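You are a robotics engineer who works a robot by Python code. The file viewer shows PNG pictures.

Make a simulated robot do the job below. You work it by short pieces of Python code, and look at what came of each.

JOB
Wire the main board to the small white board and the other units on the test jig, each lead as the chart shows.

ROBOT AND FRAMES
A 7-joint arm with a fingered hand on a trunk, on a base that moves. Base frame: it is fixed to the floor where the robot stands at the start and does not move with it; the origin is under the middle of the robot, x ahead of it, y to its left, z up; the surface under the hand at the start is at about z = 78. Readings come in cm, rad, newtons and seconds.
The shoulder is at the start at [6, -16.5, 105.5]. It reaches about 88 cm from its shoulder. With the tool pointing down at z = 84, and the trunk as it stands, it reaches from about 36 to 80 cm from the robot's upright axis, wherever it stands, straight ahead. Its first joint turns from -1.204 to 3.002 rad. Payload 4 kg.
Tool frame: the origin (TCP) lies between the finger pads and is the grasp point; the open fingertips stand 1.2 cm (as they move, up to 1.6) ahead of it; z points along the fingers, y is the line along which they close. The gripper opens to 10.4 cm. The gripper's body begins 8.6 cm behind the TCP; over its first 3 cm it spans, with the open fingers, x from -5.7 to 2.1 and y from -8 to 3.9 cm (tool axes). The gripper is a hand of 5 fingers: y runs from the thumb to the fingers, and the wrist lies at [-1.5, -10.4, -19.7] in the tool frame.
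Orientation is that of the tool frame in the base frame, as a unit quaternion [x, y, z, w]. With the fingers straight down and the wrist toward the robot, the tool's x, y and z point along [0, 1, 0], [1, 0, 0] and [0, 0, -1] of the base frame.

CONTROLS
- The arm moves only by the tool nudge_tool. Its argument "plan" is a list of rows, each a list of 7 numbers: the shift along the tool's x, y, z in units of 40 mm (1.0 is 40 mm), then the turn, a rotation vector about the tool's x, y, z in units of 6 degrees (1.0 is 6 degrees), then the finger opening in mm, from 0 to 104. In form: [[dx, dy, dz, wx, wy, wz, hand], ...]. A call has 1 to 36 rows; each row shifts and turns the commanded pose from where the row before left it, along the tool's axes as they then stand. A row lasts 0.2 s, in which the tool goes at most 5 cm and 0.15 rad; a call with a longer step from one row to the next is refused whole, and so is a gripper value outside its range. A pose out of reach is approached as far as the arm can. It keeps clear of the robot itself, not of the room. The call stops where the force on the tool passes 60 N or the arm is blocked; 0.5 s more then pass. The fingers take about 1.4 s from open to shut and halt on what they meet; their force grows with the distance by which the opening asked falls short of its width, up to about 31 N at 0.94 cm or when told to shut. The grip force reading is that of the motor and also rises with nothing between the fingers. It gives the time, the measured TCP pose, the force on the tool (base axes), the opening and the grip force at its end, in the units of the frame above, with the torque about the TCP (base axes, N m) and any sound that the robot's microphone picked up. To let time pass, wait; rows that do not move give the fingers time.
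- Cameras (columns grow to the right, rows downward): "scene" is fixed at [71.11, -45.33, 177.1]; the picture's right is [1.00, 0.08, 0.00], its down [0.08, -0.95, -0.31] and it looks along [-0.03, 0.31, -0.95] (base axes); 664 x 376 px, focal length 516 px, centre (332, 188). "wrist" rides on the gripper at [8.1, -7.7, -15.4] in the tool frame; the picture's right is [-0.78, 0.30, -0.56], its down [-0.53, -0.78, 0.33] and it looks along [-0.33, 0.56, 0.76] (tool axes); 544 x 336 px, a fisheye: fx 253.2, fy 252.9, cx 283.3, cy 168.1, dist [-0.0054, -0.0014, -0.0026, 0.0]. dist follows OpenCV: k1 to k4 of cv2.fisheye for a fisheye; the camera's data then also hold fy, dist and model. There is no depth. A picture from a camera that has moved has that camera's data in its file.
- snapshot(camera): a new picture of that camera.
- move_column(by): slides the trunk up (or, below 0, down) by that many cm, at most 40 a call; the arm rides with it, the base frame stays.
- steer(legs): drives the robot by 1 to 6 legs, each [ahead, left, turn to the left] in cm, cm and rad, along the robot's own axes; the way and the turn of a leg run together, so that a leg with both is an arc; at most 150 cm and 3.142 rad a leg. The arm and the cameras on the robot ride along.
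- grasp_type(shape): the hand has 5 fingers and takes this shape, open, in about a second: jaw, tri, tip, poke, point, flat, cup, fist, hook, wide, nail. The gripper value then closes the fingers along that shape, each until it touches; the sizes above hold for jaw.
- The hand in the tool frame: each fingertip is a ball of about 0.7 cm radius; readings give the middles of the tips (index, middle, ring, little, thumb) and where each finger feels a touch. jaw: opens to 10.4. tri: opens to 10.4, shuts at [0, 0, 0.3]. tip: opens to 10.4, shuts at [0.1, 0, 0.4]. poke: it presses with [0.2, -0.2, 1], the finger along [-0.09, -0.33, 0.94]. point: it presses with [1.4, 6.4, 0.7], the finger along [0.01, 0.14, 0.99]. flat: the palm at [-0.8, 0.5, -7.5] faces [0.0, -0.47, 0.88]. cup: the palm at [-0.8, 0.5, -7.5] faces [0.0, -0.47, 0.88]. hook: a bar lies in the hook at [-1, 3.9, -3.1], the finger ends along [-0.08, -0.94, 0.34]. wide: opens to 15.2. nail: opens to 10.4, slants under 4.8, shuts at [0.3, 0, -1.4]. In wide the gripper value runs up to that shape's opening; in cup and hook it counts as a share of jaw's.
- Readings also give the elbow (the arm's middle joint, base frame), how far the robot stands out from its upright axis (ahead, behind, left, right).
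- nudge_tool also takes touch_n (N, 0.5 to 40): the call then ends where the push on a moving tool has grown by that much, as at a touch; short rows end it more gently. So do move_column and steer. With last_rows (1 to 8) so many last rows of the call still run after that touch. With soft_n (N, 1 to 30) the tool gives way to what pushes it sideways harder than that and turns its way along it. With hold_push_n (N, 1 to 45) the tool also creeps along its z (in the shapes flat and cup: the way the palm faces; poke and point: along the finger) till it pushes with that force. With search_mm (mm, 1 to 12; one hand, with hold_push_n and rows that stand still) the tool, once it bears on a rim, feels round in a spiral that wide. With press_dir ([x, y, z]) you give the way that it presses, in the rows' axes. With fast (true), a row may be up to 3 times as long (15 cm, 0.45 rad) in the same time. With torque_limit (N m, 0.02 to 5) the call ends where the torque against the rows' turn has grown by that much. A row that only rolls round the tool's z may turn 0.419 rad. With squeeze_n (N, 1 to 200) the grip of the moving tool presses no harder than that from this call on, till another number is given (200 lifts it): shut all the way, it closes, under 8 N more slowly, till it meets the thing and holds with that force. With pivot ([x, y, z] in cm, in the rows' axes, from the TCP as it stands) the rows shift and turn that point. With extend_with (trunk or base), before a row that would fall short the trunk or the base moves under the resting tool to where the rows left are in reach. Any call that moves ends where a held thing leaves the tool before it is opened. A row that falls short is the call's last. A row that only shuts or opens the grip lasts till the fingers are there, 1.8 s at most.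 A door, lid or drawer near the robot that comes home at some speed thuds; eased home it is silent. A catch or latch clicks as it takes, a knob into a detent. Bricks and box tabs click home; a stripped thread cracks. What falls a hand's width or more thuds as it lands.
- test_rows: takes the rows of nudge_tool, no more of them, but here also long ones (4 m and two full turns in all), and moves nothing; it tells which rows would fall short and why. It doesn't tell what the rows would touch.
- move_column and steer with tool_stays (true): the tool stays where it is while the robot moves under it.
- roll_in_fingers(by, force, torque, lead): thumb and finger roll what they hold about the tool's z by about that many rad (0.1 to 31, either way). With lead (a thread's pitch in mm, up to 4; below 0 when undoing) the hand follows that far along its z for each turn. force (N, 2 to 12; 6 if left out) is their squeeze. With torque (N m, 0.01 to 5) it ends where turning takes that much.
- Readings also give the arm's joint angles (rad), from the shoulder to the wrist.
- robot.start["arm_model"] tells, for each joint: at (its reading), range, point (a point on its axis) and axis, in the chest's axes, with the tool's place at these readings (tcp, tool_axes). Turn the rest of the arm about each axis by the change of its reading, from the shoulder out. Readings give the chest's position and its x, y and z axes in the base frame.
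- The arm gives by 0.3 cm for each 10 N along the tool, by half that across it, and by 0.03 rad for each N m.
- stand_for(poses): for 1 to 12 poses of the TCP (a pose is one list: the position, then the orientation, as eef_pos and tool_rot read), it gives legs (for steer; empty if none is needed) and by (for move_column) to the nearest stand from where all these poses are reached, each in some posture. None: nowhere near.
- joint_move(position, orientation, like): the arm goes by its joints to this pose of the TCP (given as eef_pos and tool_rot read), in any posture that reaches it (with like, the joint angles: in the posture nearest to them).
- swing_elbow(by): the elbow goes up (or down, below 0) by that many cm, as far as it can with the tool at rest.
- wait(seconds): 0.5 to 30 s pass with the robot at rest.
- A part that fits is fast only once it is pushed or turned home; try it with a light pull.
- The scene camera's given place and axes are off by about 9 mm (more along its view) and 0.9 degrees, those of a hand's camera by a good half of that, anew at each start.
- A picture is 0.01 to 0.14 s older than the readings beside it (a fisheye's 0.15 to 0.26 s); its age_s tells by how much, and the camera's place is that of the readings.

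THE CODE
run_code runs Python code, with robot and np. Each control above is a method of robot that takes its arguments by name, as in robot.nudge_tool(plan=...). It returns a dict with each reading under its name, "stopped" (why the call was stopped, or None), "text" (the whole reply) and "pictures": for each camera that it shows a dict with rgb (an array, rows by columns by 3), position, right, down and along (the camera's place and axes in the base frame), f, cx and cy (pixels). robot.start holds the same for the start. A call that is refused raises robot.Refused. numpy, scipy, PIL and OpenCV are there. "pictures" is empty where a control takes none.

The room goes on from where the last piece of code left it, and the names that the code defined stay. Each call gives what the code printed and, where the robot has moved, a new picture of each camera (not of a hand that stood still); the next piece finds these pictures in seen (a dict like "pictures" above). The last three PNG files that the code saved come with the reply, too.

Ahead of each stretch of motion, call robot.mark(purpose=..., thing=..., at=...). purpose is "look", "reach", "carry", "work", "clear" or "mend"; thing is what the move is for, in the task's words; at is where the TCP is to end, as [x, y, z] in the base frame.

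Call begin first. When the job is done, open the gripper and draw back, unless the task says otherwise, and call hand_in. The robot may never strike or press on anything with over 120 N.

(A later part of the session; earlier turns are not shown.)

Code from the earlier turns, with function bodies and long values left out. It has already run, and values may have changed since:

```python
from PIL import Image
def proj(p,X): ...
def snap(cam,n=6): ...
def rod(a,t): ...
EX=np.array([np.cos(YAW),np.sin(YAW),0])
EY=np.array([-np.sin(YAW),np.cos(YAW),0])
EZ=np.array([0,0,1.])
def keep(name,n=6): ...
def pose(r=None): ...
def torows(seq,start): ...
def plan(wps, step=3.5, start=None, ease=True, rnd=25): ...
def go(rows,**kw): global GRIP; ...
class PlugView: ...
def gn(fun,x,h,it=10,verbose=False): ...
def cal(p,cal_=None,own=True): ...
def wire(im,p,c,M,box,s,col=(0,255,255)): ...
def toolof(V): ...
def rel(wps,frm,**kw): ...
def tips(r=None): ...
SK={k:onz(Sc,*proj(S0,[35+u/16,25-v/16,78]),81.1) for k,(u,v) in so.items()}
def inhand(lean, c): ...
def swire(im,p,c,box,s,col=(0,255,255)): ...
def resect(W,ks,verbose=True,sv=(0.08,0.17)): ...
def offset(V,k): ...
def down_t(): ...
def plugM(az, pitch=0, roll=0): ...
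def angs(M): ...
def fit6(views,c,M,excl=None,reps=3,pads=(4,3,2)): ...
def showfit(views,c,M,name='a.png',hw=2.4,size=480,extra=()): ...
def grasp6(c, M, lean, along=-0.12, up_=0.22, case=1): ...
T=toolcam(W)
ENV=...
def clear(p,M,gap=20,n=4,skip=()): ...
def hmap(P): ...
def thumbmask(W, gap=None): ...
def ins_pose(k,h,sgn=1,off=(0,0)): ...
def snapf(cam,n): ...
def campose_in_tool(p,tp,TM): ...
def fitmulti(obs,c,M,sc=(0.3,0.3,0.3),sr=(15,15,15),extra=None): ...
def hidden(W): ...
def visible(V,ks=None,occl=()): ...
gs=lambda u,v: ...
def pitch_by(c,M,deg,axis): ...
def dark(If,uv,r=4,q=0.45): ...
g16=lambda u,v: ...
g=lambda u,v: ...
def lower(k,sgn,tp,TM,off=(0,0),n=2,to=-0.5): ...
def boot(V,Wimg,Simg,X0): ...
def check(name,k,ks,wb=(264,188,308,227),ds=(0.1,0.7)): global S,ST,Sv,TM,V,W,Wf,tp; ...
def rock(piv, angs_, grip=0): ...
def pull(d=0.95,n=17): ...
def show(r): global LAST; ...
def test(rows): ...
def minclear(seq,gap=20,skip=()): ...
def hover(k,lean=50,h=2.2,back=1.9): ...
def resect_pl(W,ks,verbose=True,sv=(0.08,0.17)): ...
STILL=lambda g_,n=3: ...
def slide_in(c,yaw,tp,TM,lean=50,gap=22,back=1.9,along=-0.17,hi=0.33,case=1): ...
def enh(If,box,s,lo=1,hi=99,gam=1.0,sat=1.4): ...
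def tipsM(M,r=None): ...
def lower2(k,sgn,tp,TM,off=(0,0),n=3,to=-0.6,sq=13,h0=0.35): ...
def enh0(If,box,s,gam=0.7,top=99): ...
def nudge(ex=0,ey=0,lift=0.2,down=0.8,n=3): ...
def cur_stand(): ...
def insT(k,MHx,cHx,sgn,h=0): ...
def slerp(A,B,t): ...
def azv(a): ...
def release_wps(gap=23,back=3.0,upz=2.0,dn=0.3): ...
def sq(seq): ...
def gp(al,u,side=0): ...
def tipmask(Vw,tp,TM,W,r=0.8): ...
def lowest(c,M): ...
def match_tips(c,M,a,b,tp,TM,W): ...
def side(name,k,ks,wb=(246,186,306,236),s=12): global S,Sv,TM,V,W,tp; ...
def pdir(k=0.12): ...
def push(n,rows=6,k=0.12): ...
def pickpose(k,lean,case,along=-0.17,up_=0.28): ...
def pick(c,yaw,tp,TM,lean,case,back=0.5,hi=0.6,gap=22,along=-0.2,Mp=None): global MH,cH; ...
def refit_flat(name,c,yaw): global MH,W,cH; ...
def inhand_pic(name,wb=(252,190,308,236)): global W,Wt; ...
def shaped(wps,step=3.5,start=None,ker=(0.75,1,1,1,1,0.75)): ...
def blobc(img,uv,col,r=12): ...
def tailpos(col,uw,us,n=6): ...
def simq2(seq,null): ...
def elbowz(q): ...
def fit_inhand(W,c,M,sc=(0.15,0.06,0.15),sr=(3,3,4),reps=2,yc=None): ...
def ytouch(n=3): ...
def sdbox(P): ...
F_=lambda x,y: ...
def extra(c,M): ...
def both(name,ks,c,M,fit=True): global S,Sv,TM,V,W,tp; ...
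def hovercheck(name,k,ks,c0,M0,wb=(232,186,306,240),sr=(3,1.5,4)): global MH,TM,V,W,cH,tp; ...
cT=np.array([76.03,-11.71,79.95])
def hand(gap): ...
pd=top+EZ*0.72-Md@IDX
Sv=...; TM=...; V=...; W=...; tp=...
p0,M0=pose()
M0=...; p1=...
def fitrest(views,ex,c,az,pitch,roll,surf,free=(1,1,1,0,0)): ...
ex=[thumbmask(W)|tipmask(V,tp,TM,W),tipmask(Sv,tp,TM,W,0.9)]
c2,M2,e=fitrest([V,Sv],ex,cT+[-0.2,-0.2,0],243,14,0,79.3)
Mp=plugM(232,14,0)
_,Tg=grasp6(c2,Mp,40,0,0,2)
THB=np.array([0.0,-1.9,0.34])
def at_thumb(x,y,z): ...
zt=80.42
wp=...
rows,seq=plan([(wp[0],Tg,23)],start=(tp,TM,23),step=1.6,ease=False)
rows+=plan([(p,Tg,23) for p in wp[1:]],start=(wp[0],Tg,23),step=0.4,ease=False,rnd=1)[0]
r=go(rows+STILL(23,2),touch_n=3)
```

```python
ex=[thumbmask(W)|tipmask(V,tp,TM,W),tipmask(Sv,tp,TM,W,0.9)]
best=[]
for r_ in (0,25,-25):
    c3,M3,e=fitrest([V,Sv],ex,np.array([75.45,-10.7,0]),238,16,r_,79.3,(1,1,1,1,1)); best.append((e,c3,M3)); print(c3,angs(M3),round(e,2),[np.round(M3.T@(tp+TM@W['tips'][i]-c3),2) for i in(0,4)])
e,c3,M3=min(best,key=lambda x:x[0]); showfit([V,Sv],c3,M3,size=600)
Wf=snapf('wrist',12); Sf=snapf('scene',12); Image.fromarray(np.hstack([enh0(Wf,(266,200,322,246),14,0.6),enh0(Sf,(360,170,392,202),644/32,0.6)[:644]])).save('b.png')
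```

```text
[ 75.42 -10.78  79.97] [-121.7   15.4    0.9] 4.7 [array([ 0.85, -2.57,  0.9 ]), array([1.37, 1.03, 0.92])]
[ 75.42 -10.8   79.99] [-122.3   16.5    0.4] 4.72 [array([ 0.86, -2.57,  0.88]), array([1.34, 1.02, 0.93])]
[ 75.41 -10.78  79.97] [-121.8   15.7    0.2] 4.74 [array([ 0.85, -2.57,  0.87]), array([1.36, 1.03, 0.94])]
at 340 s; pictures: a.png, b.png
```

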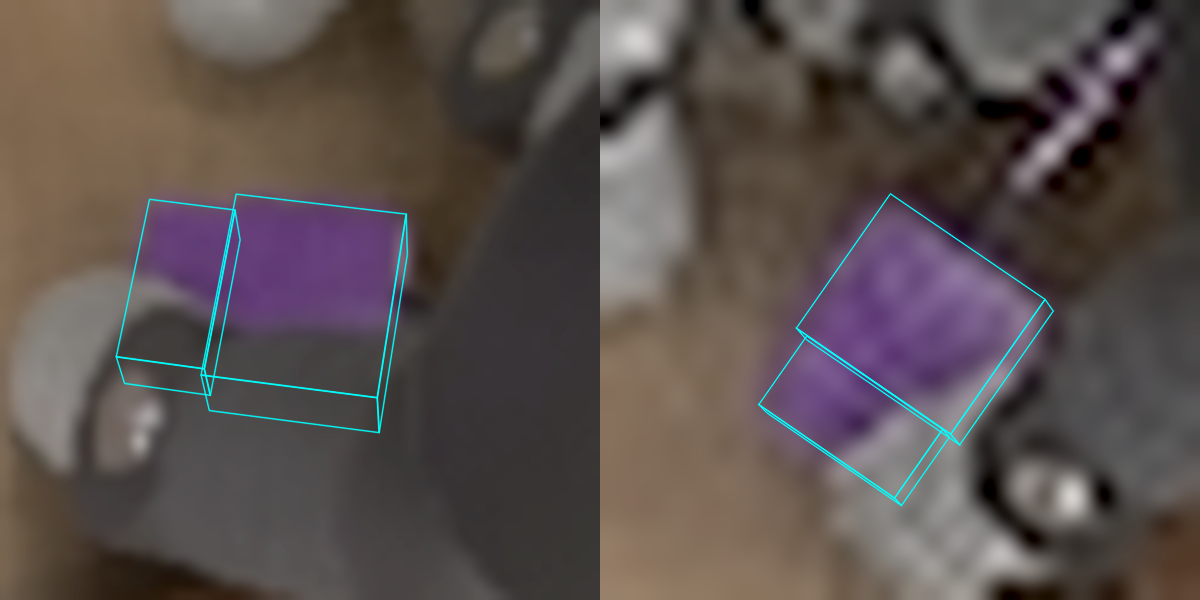

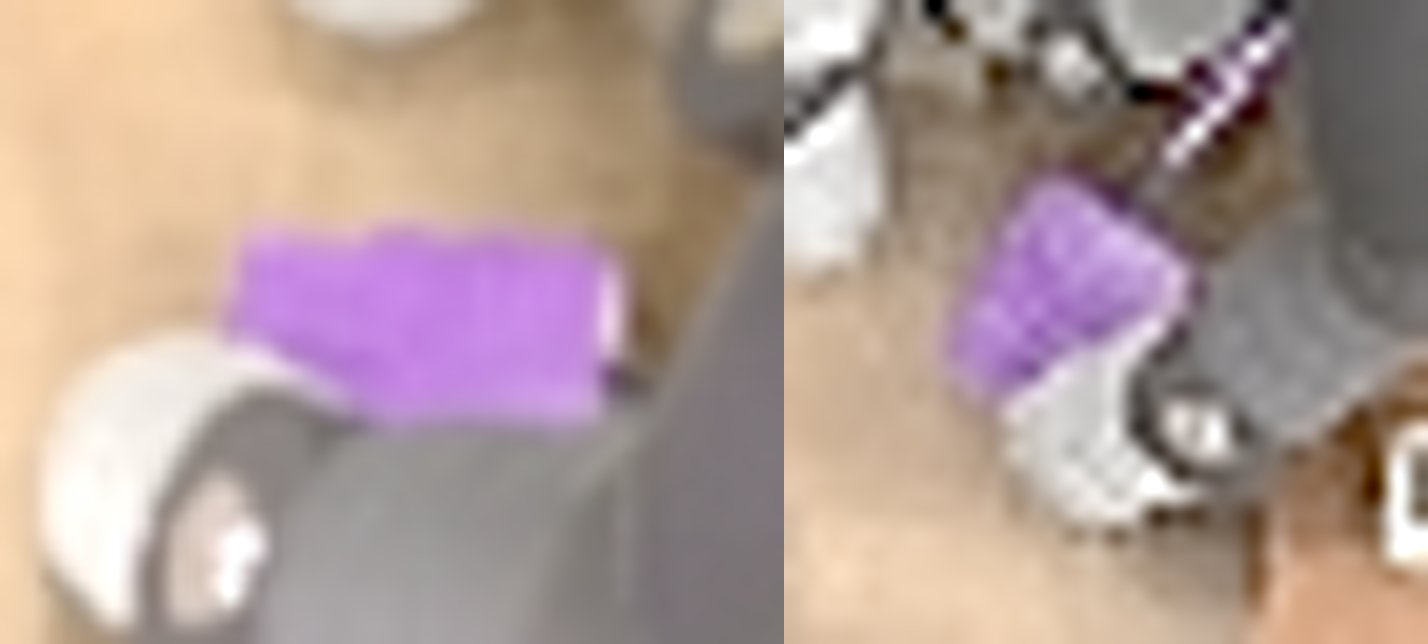

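```python
p0,M0=pose(); rr=azv(328); nn=azv(238)
seqw=[(p0-rr*0.6+nn*0.1-EZ*0.06,M0,23),(p0-rr*1.25+nn*0.2-EZ*0.06,M0,23),(p0-rr*0.45+nn*0.1+EZ*0.05,M0,24)]
print([clear(s[0],M0,23,2) for s in seqw])
r=go(plan(seqw,step=0.42,ease=False,rnd=0)[0]+STILL(24,3),touch_n=3); tips()
W=keep('p18',8); S=snap('scene',8); Sv=cal(S); V=resect(W,['A','B','C','4'],False); tp,TM=toolof(V)
ex=[thumbmask(W)|tipmask(V,tp,TM,W),tipmask(Sv,tp,TM,W,0.9)]
best=[]
for d in (0,0.5,1.0):
    c4,M4,e=fitrest([V,Sv],ex,c3-rr*d,236-6*d,16,0,79.3,(1,1,1,1,1)); best.append((e,c4,M4)); print(c4,angs(M4),round(e,2),[np.round(M4.T@(tp+TM@W['tips'][i]-c4),2) for i in(0,4)])
e,c4,M4=min(best,key=lambda x:x[0]); showfit([V,Sv],c4,M4,size=600)
```

```text
[[(0.07, 'jig', 'nail'), (0.7, 'SK', 'rngK')], [(0.07, 'jig', 'nail'), (0.43, 'coneL', 'idx')], [(0.18, 'jig', 'nail'), (0.81, 'SK', 'rngK')]]
t 342.2 p [73.61, -11.23, 80.68] F [-0.4, -0.4, -0.7] grip 0.1 q [0.31, 0.71, -0.2, 1.29, 1.5, -1.42, -0.78]  
tips [-0.02, 1.76, 0.27] [0.05, -2.08, 0.35] touch None
[ 74.94 -10.33  80.22] [-140.2   22.4  -10.3] 5.65 [array([ 1.73, -2.07,  0.78]), array([1.1 , 1.7 , 1.14])]
[ 74.92 -10.32  80.35] [-140.1   24.3  -20.1] 5.77 [array([ 1.73, -2.13,  0.36]), array([1.12, 1.54, 1.34])]
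[ 74.88 -10.5   80.72] [-147.9   41.6  -36.5] 5.71 [array([ 1.66, -2.17,  0.05]), array([0.8 , 1.26, 1.54])]
at 342 s; pictures: scene, wrist, a.png
```

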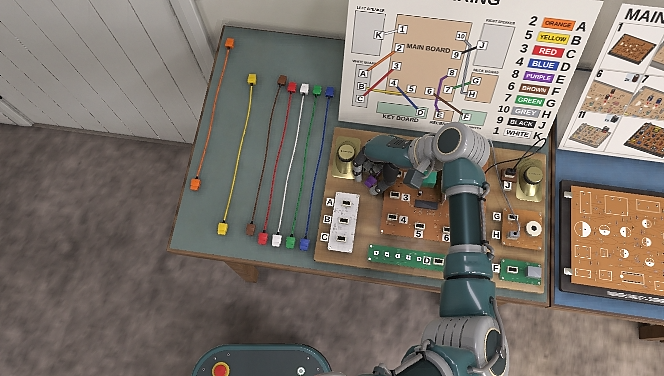

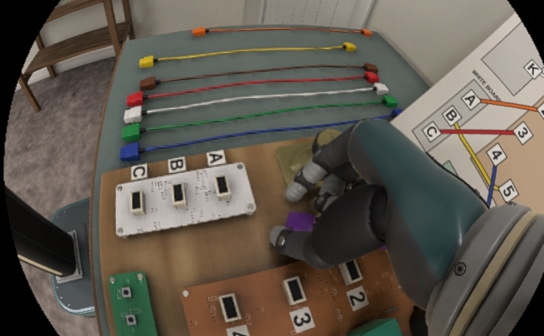

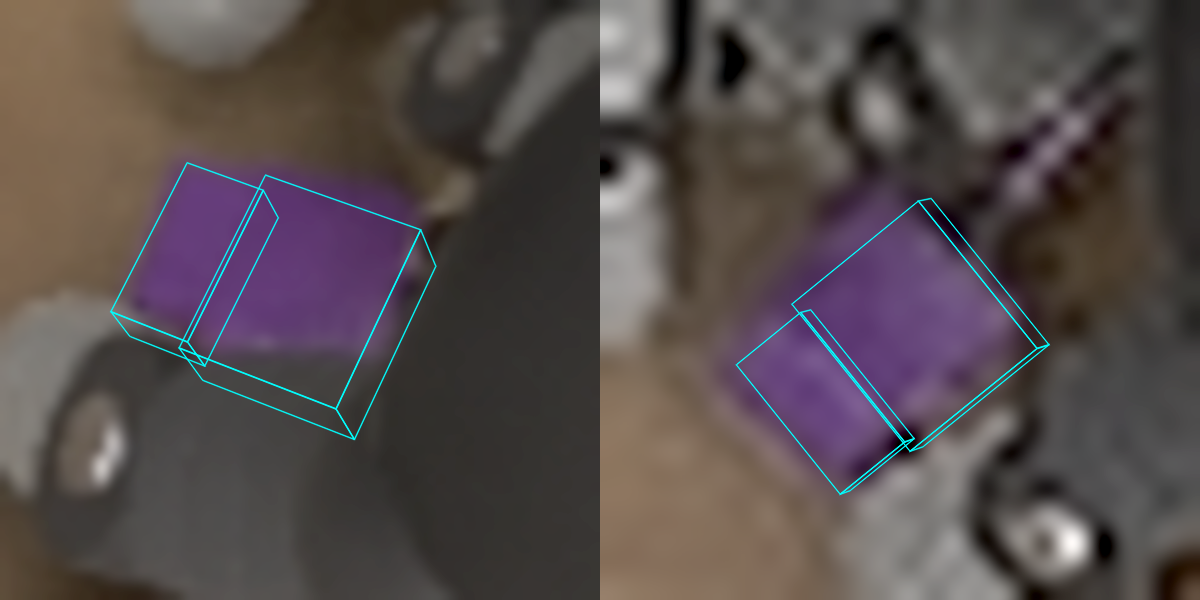

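```python
best=[]
for x_,y_,a_ in ((74.7,-10.1,226),(74.75,-10.15,232),(74.6,-10.0,222)):
    c4,M4,e=fitrest([V,Sv],ex,np.array([x_,y_,0]),a_,15,0,79.3,(1,1,1,1,0)); best.append((e,c4,M4)); print(c4,angs(M4),round(e,2),[np.round(M4.T@(tp+TM@W['tips'][i]-c4),2) for i in(0,4)])
e,c4,M4=min(best,key=lambda x:x[0]); c5,M5,e=fit6([V,Sv],c4,M4,excl=ex); print(c5,angs(M5),e,lowest(c5,M5)); showfit([V,Sv],c4,M4,size=600)
```

```text
[ 74.75 -10.14  79.86] [-130.7   10.9    0. ] 6.05 [array([ 1.54, -1.94,  1.07]), array([1.48, 1.9 , 1.  ])]
[ 74.75 -10.14  79.85] [-130.8   10.5    0. ] 6.04 [array([ 1.55, -1.94,  1.07]), array([1.48, 1.9 , 1.  ])]
[ 74.74 -10.13  79.8 ] [-130.5    8.6   -0. ] 6.11 [array([ 1.57, -1.93,  1.06]), array([1.52, 1.91, 0.99])]
[ 74.65 -10.24  79.91] [-151.7   41.2  -43.3] 4.756309928126834 78.45514503646415
at 342 s; pictures: a.png
```

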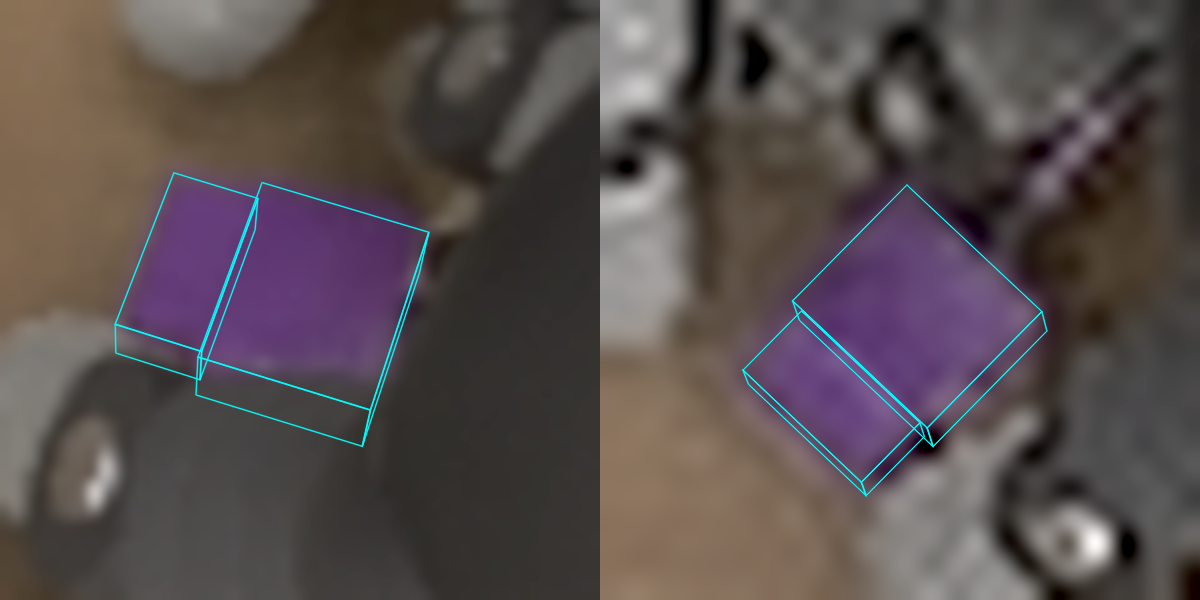

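```python
c4=np.array([74.72,-10.14,79.9]); Mp=plugM(229,13,0)
pg,Tg=grasp6(c4,plugM(229,13,2.5),40,along=-0.28,up_=0.0,case=2); pg[2]=tp[2]+0.0
print(clear(pg-EZ*0.1,Tg,22,4))
rows=rel([(pg,Tg,23)],(tp,TM),step=0.5,ease=False)+plan([(pg-EZ*0.45,Tg,23)],start=(pg,Tg,23),step=0.12,ease=False)[0]
r=go(rows,touch_n=2.2); tips(); print(len(rows))
robot.wait(seconds=0.5)
W=keep('p19',8); S=snap('scene',8); Sv=cal(S); V=resect(W,['A','B','C','4'],False); tp,TM=toolof(V)
ex=[thumbmask(W)|tipmask(V,tp,TM,W),tipmask(Sv,tp,TM,W,0.9)]
c5,M5,e=fitrest([V,Sv],ex,c4,229,13,0,79.3,(1,1,1,1,1)); print(c5,angs(M5),round(e,2),[np.round(M5.T@(tp+TM@W['tips'][i]-c5),2) for i in(0,4)]); showfit([V,Sv],c5,M5,size=600)
```

```text
[(0.22, 'jig', 'nail'), (0.6, 'main', 'thb'), (0.91, 'SK', 'midK'), (0.95, 'Kb', 'idx')]
t 343.7 p [74.47, -10.2, 80.8] F [0.0, -2.2, 0.4] grip 0.1 q [0.35, 0.71, -0.21, 1.24, 1.48, -1.42, -0.75]  STOP stopped in row 5: the force on the tool changed by as much a
tips [-0.02, 1.76, 0.27] [0.05, -2.08, 0.35] touch [[-0.5, 2.21, 0.31], None, None, None, None]
10
[ 74.79 -10.15  80.04] [-129.9   16.2    5.5] 6.43 [array([ 0.3 , -1.86,  0.77]), array([0.4 , 1.97, 0.53])]
at 344 s; pictures: scene, wrist, a.png
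```

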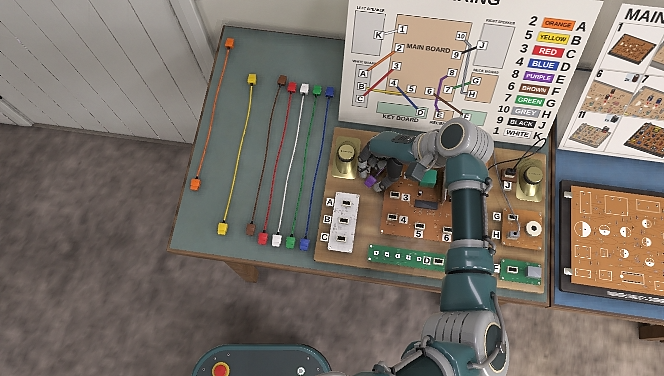

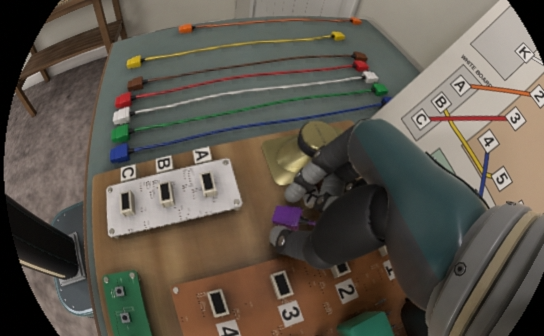

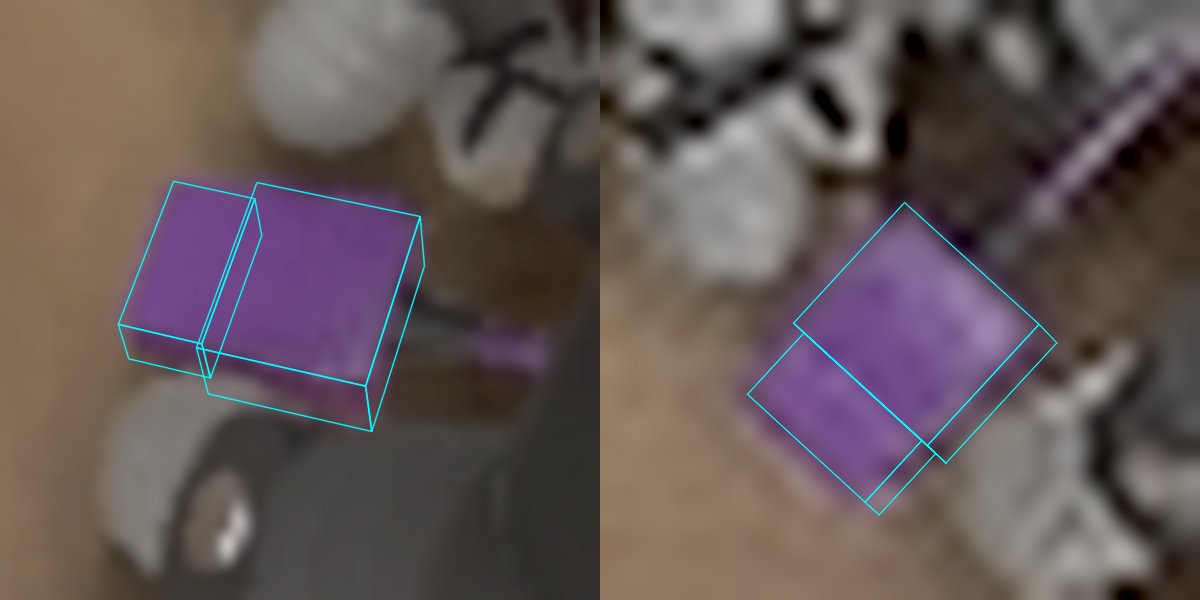

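```python
ENV['Klab']=((73.6,-7.85),(0.8,0.8),80.35)
p0,M0=pose(); a=p0-EZ*0.2+[0.05,-0.12,0]
go(torows([(a,M0,23),(a,M0,0)],(p0,M0)),squeeze_n=4); tips()
b=a+[-0.3,-1.3,0.12]
go(plan([(b,M0,0)],start=(a,M0,0),step=0.5,ease=False)[0]+[[0,0,0,0,0,0,20.5]]); tips()
c_=b-azv(230)*0.62
r=go(plan([(c_,M0,20.5)],start=(b,M0,20.5),step=0.35,ease=False)[0]+plan([(c_-EZ*0.55,M0,20.5)],start=(c_,M0,20.5),step=0.12,ease=False)[0],touch_n=2.2); tips()
def restfit(name,ks,c,az,pitch,roll,surf,free=(1,1,1,1,1)):
    global W,S,Sv,V,tp,TM
    W=keep(name,8); S=snap('scene',8); Sv=cal(S); V=resect(W,ks,False) if ks else cal(W,own=False); tp,TM=toolof(V)
    ex=[thumbmask(W)|tipmask(V,tp,TM,W),tipmask(Sv,tp,TM,W,0.9)]
    c,M,e=fitrest([V,Sv],ex,c,az,pitch,roll,surf,free); print(c,angs(M),round(e,2),'tips',[np.round(M.T@(tp+TM@W['tips'][i]-c),2) for i in(0,4)],'tip z',[round((tp+TM@W['tips'][i])[2],2) for i in(0,4)]); showfit([V,Sv],c,M,size=600); return c,M
c6,M6=restfit('p20',['A','B','C','4'],c5+[-0.3,-1.35,0],230,14,0,79.3)
```

```text
t 345.5 p [74.44, -10.25, 80.6] F [-0.3, 0.6, 0.7] grip 3.6 q [0.34, 0.71, -0.21, 1.25, 1.48, -1.42, -0.74]  
tips [0.04, 1.22, 0.43] [0.01, -1.53, 0.32] touch [[0.0, 0.76, 0.51], None, None, None, [-0.12, -0.82, 0.48]]
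t 347.6 p [74.24, -11.73, 80.58] F [-0.8, 0.0, 0.0] grip 0.1 q [0.28, 0.73, -0.19, 1.31, 1.49, -1.4, -0.72]  
tips [-0.02, 1.76, 0.4] [-0.03, -1.82, 0.31] touch None
t 349.6 p [74.61, -11.23, 80.39] F [-0.2, -1.3, -0.3] grip 3.8 q [0.3, 0.72, -0.19, 1.28, 1.49, -1.41, -0.74]  STOP stopped in row 8: the force on the tool changed by as much a
tips [0.04, 1.6, 0.24] [0.18, -1.42, 0.21] touch [[0.01, 0.88, 0.31], None, None, None, [0.13, -0.77, 0.19]]
[ 74.43 -11.46  80.  ] [-128.4   16.7    0.8] 5.11 tips [array([-0.25, -1.61,  0.2 ]), array([-0.07,  1.4 ,  0.4 ])] tip z [np.float64(80.24), np.float64(80.42)]
at 350 s; pictures: scene, wrist, a.png
```

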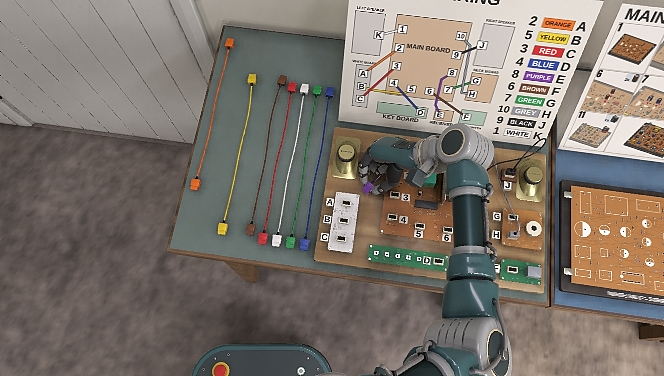

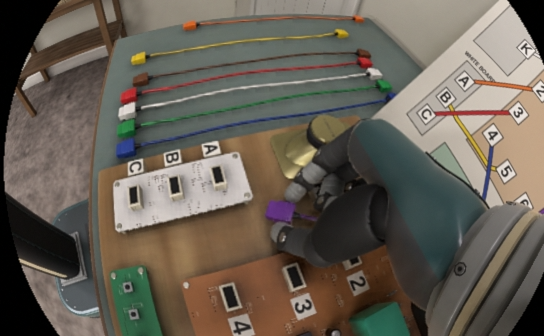

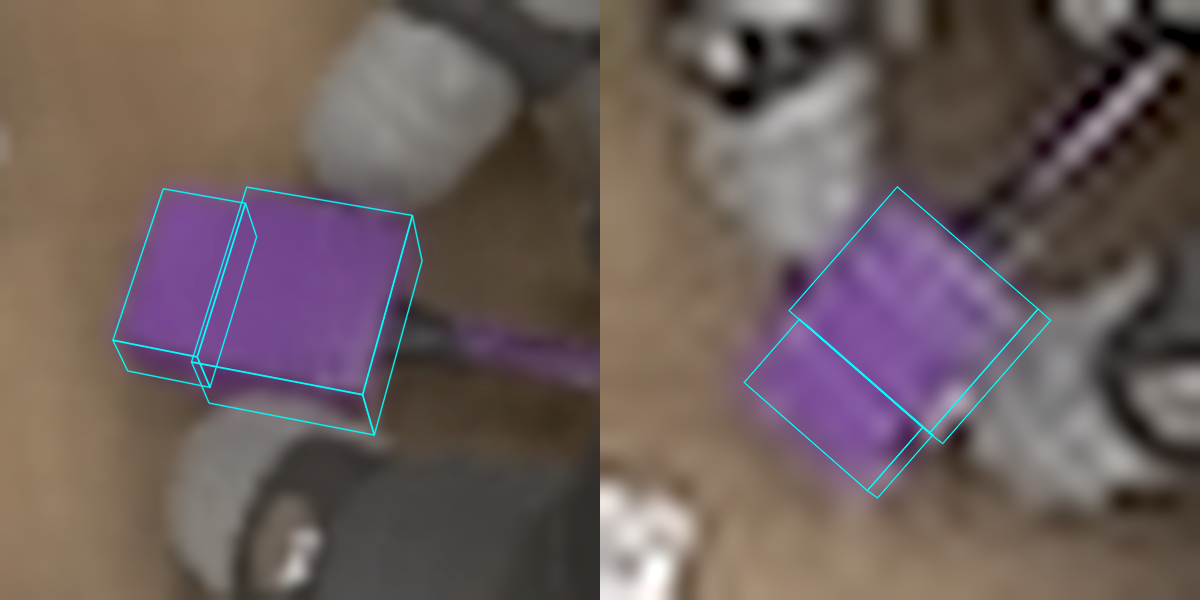

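```python
cH=TM.T@(c6-tp); MH=TM.T@M6; print(cH,MH[:,0])
robot.mark(purpose='carry',thing='purple lead second plug to socket E',at=list(map(float,SK['E']+EZ*1.5)))
go([[0]*7],squeeze_n=12); tips(); p0,M0=pose()
go(plan([(p0+[0.3,-0.2,3],M0,0)],step=1.2,ease=False)[0]+STILL(0,2)); tips()
W=keep('p21',8); MHn=rod(EZ,np.pi)@inhand(np.degrees(np.arcsin(MH[2,0])),[0,0,0])[1]
cH,MH=fit_inhand(W,cH,MHn,sc=(0.12,0.1,0.12),sr=(3,2,4),yc=ytouch(2)); print(cH,[MH.T@(W['tips'][i]-cH) for i in(0,4)])
wb=(252,190,308,236); im=enh0(W['rgb'],wb,13,0.8); i2=im.copy(); wire(i2,T,cH,MH,wb,13); Image.fromarray(np.hstack([im,i2])).save('a.png')
```

```text
[ 0.01 -0.01  0.55] [ 0.72 -0.03  0.69]
t 350.3 p [74.63, -11.24, 80.4] F [0.2, 0.1, 0.0] grip 11.7 q [0.3, 0.72, -0.19, 1.28, 1.49, -1.41, -0.74]  
tips [0.13, 1.32, 0.24] [0.05, -1.32, 0.19] touch [[0.1, 0.84, 0.31], None, None, None, [0.04, -0.69, 0.17]]
t 351.4 p [74.96, -11.31, 83.46] F [-0.1, -0.7, -0.3] grip 12.6 q [0.3, 0.76, -0.17, 1.35, 1.5, -1.44, -0.68]  
tips [0.13, 1.32, 0.24] [-0.02, -1.2, 0.2] touch [[0.13, 0.86, 0.25], None, None, None, [0.03, -0.7, 0.18]]
inhand dx [-0.07  0.09  0.07  0.83  1.86  1.66] e 5.4
[-0.05  0.07  0.63] [array([-0.18, -1.23,  0.42]), array([-0.24,  1.29,  0.31])]
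at 351 s; pictures: scene, wrist, a.png
```

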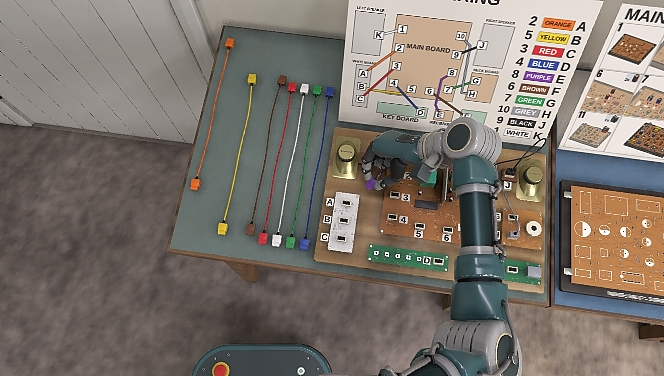

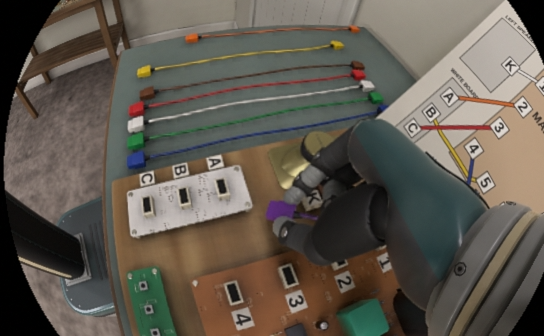

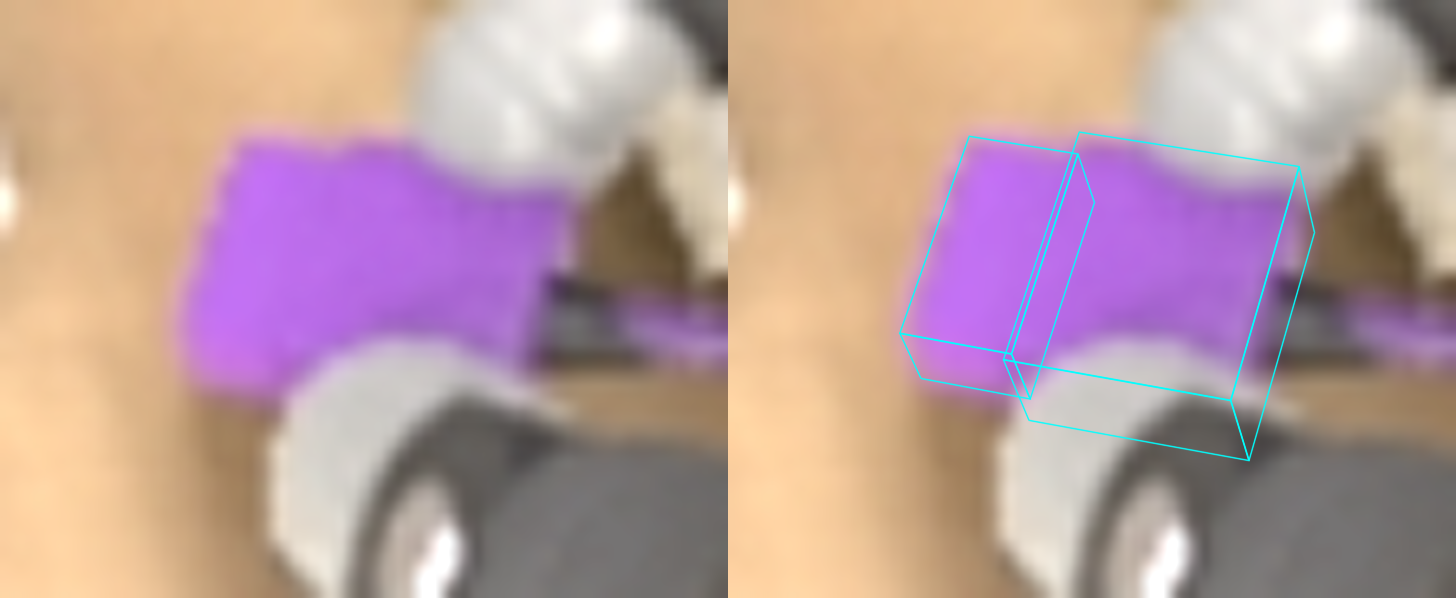

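```python
MHn=rod(EZ,np.pi)@inhand(44,[0,0,0])[1]; MH=slerp(MHn,MH,0.5); cH=np.array([-0.03,0.07,0.59])
pS,MS=ins_pose('E',1.2); p0,M0=pose()
wps=[((78.5,-13.5,89),slerp(M0,MS,0.2),0),((87,-20,91),slerp(M0,MS,0.6),0),(pS+[-0.5,0.3,3],MS,0),(pS,MS,0)]
rows,seq=plan(wps,step=3.2); o=sq(seq); mc=minclear(seq[1:],17); print(mc)
if min(x[2] for x in o)>0.1 and mc[0]>1 and test(rows):
    go(rows+STILL(0,2)); tips(); print(visible(cal(keep('x',1),own=False)))
```

```text
n 17 min margin 0.56 at 13 [-0.59  0.58  0.82  1.81  1.69 -1.34 -2.17] end 0.58 [-0.55  0.5   0.84  1.69  1.68 -1.39 -2.42] err 0.00
(2.05, 'SE', 'idxtip', 15)
t 356.1 p [93.71, -26.08, 84.22] F [0.0, 0.5, -1.1] grip 12.2 q [-0.59, 0.52, 0.82, 1.7, 1.72, -1.34, -2.42]  
tips [0.13, 1.32, 0.24] [0.04, -1.31, 0.2] touch [[0.02, 0.97, 0.37], None, None, None, [-0.01, -0.74, 0.23]]
['F']
at 356 s; pictures: scene, wrist
```

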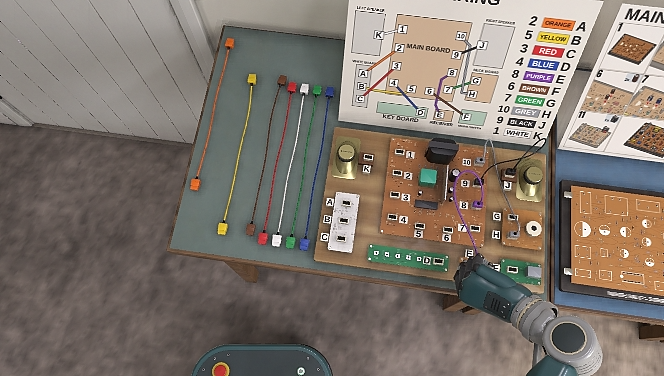

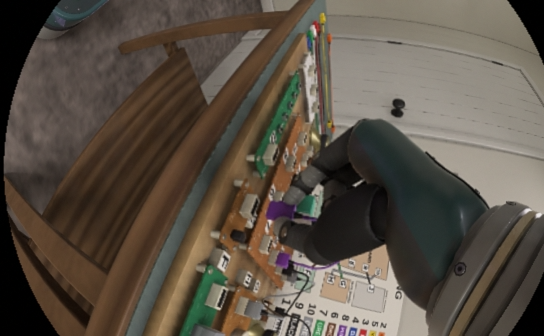

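```python
hovercheck('p22','E',['E','F','D'],cH,MH)
```

```text
inhand dx [-0.09 -0.    0.13  0.42 -1.11  0.34] e 12.2
cH [-0.12  0.07  0.72] tips [array([-0.18, -1.24,  0.53]), array([-0.22,  1.39,  0.46])]
resect  E(0.6,1.3|15) F(1.0,1.4|17) D(0.2,1.1|15) 
  x [-0.04 -0.07 -0.    0.08  0.    0.13] res [0.1 0.2 0.2]
nose tip - socket (ex,ey,z): -0.01 -0.04 1.23  nose lean x 0.3 y -1.5 yaw -0.3  tool-reading [-0.07 -0.06 -0.06]
at 356 s; pictures: a.png
```

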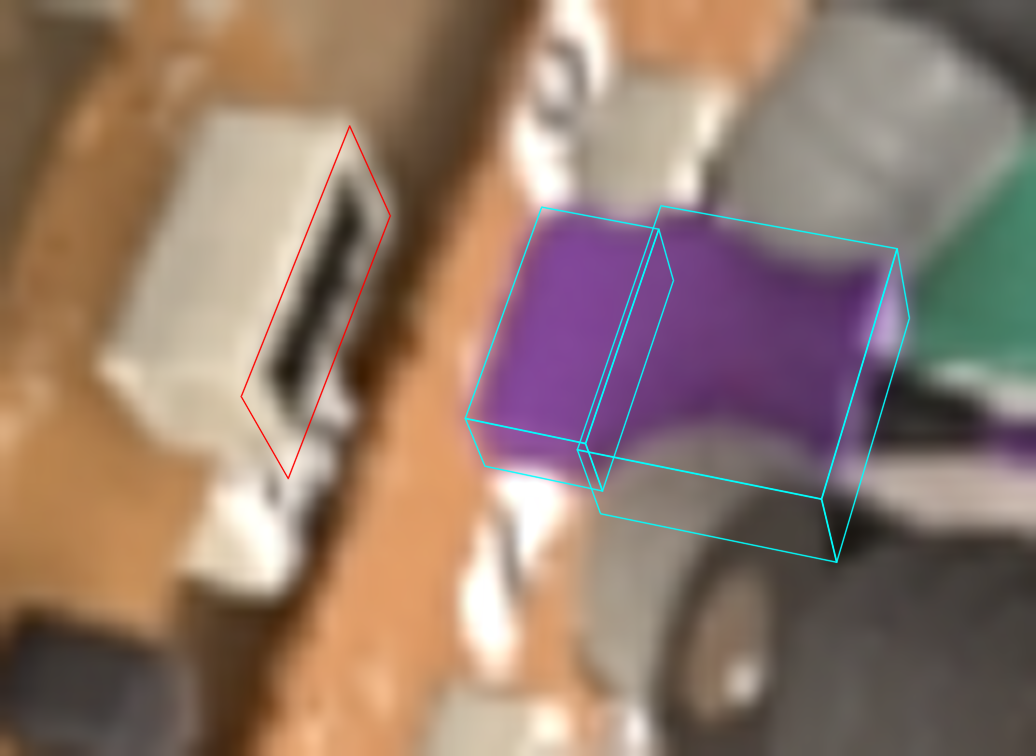

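```python
cH=np.array([-0.08,0.035,0.64]); MH=slerp(MHn,MH,0.5); tp,TM=offset(V,'E')
zr=lower2('E',1,tp,TM,(0,0.0),sq=12); tips(); robot.wait(seconds=0.5); side('p23','E',['F','D'])
```

```text
nose tip - socket (ex,ey,z): 0.01 -0.12 1.26  nose lean x -0.3 y -1.3 yaw 0.1  tool-reading [-0.07 -0.06 -0.06]
t 358.8 p [93.55, -25.93, 82.83] F [-0.5, -0.6, 1.3] grip 12.0 q [-0.57, 0.5, 0.81, 1.67, 1.71, -1.33, -2.47]  STOP stopped in row 11: the force on the tool changed by as much 
depth -0.12 []
tips [0.13, 1.32, 0.24] [0.04, -1.31, 0.2] touch [[0.04, 0.86, 0.3], None, None, None, [0.07, -0.86, 0.23]]
nose tip - socket (ex,ey,z): -0.04 0.08 -0.05  nose lean x -0.0 y 0.2 yaw -0.0  tool-reading [ 0.04 -0.05  0.01]
at 359 s; pictures: scene, wrist, a.png
```

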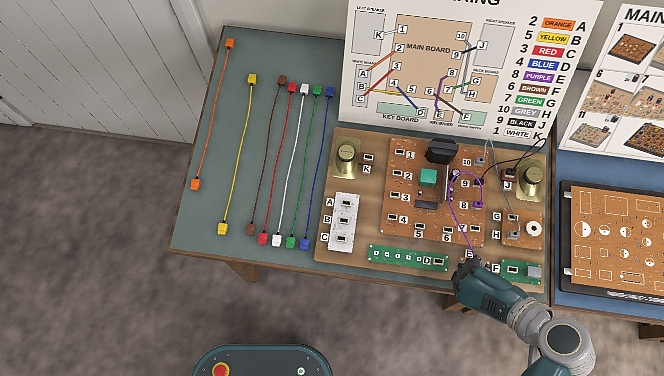

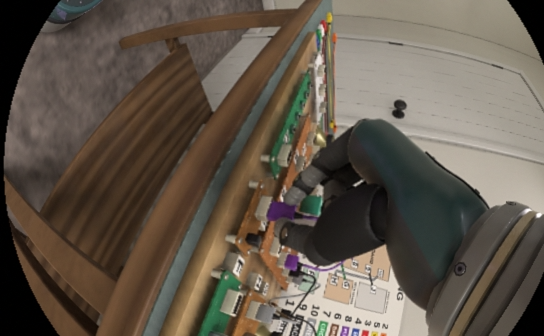

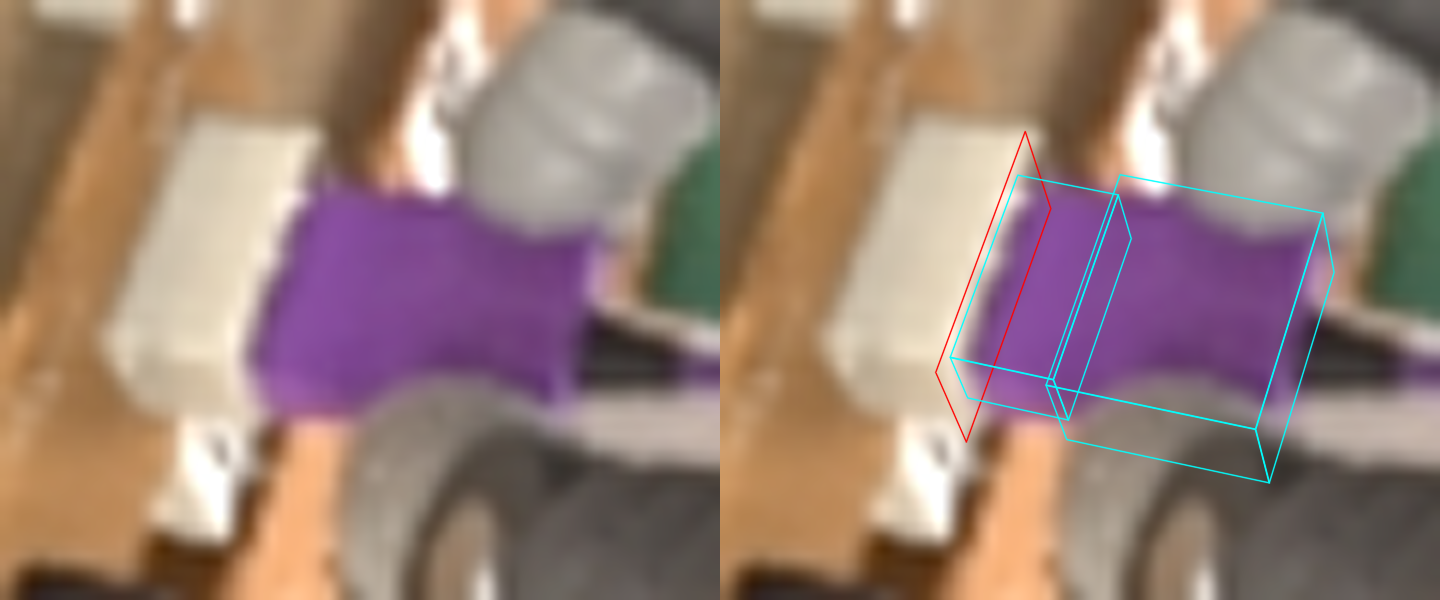

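```python
robot.mark(purpose='work',thing='press purple plug home in socket E',at=list(map(float,pose()[0]-EZ*0.8)))
zr=pose()[0][2]+0.05
p0,M0=pose(); r=go(torows([(p0-EY*0.06,M0,0)],(p0,M0))+[[0]*7]*5,hold_push_n=7,press_dir=pdir(0.0)); print('depth %.2f'%(pose()[0][2]-zr))
tips(); side('p24','E',['F','D'])
```

```text
t 360.8 p [93.67, -25.95, 82.7] F [-0.2, -1.7, 7.5] grip 11.9 q [-0.57, 0.5, 0.8, 1.66, 1.71, -1.33, -2.48]  
depth -0.18
tips [0.13, 1.29, 0.28] [-0.04, -1.28, 0.16] touch [[0.02, 0.95, 0.3], None, None, None, [-0.08, -0.63, 0.23]]
nose tip - socket (ex,ey,z): -0.02 0.08 -0.11  nose lean x 0.3 y 0.6 yaw 0.3  tool-reading [-0.06 -0.04  0.08]
at 361 s; pictures: scene, wrist, a.png
```

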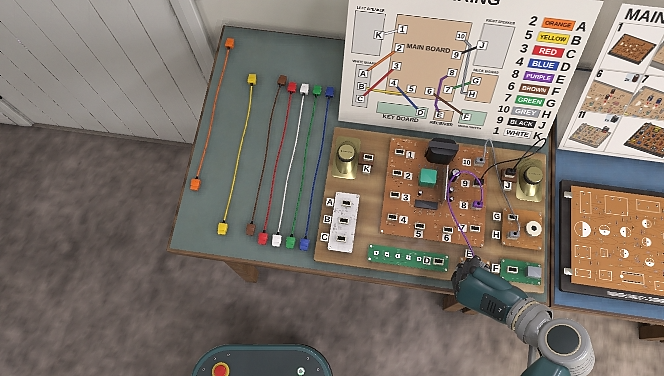

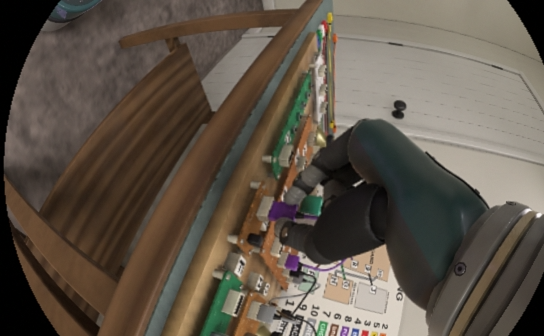

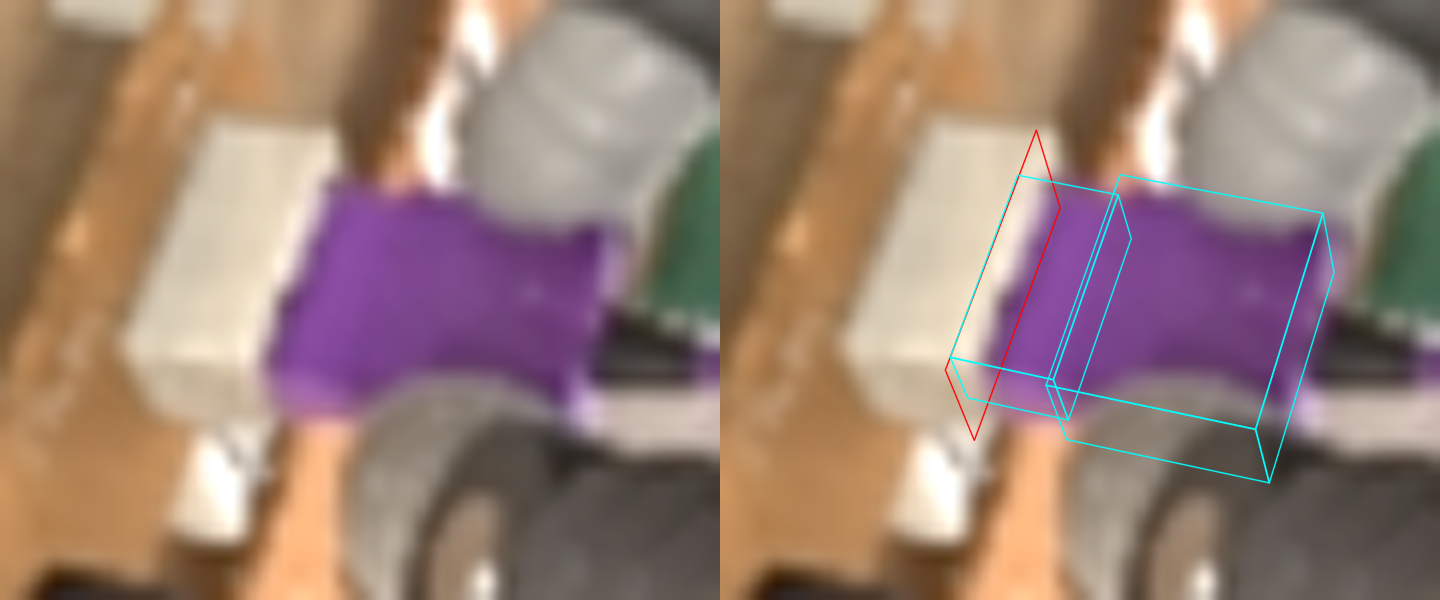

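```python
p0,M0=pose(); a=p0+EZ*0.4; b=p0+EZ*0.7+EX*0.06-EY*0.12
rows=torows([(a,M0,0),(b,M0,0),(b,M0,0)],(p0,M0))+plan([(b-EZ*1.0,M0,0)],start=(b,M0,0),step=0.1,ease=False)[0]
r=go(rows,touch_n=3); print('depth %.2f'%(pose()[0][2]-zr)); tips(); robot.wait(seconds=0.5); side('p25','E',['F','D'])
```

```text
t 363.1 p [93.61, -26.25, 82.79] F [-0.2, 0.3, 0.8] grip 11.5 q [-0.57, 0.5, 0.81, 1.66, 1.72, -1.33, -2.48]  STOP stopped in row 9: the force on the tool changed by as much a
depth -0.09
tips [0.13, 1.29, 0.28] [-0.02, -1.3, 0.22] touch [[0.11, 0.77, 0.29], None, None, None, [-0.01, -0.8, 0.17]]
nose tip - socket (ex,ey,z): 0.02 -0.12 -0.17  nose lean x -0.0 y 0.5 yaw 0.0  tool-reading [ 0.03  0.05 -0.07]
at 364 s; pictures: scene, wrist, a.png
```

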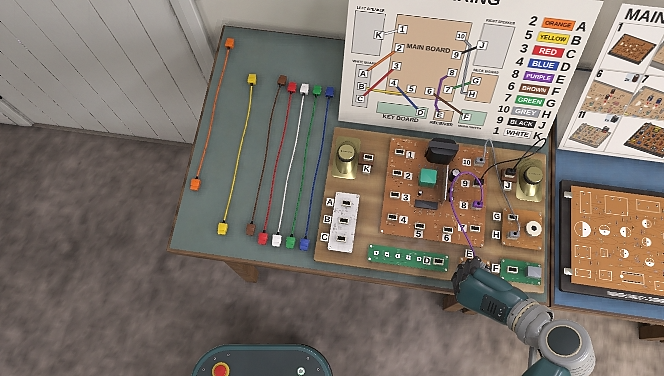

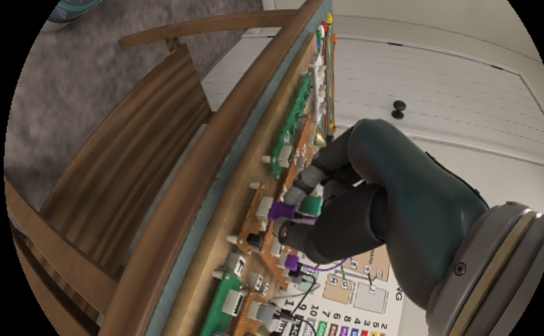

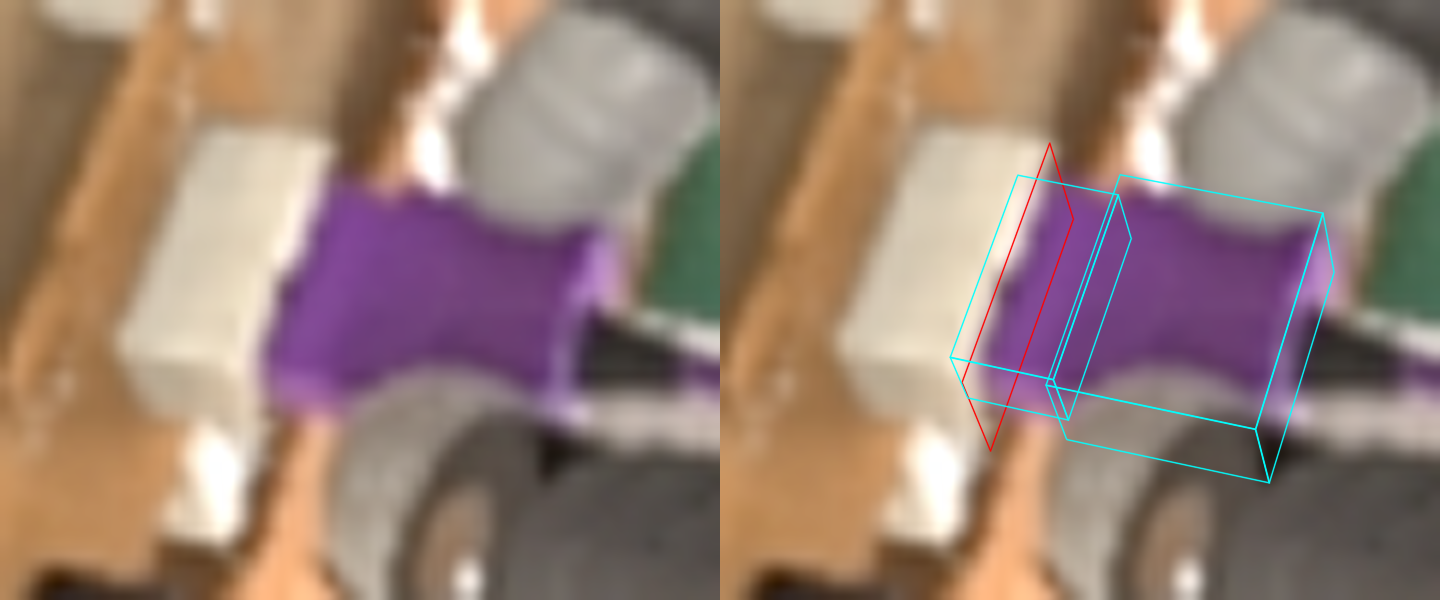

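```python
Sf=snapf('scene',20); Wf=snapf('wrist',20)
u,v=proj(Sv,SK['E']+EZ).astype(int); bx=(u-16,v-16,u+16,v+16); b=enh0(Sf,bx,20,0.6); swire(b,Sv,SK['E'],bx,20,(255,0,0))
def repitch(c,M,deg,P=np.array([0.05,0,0.25])):
    Rr=rod(np.array([0,1.,0]),-np.radians(deg)*np.sign(M[0,0])); return P+Rr@(c-P),Rr@M
c_,M_=repitch(cH,MH,9); print(c_,M_[:,0]); wire(b,campose_in_tool(Sv,tp,TM),c_,M_,bx,20)
wb=(256,192,304,232); a=enh0(Wf,wb,16,0.75); a2=a.copy(); wire(a2,T,c_,M_,wb,16)
Image.fromarray(np.hstack([a,a2,b])).save('a.png')
```

```text
[-0.14  0.04  0.61] [ 0.6  -0.01  0.8 ]
at 364 s; pictures: none, as the robot has not moved
```

```python
Image.fromarray(np.hstack([a,a2,b])).resize((1632,480)).save('c.png'); Image.fromarray(b).save('b.png')
```

```text
at 364 s; pictures: c.png, b.png
```

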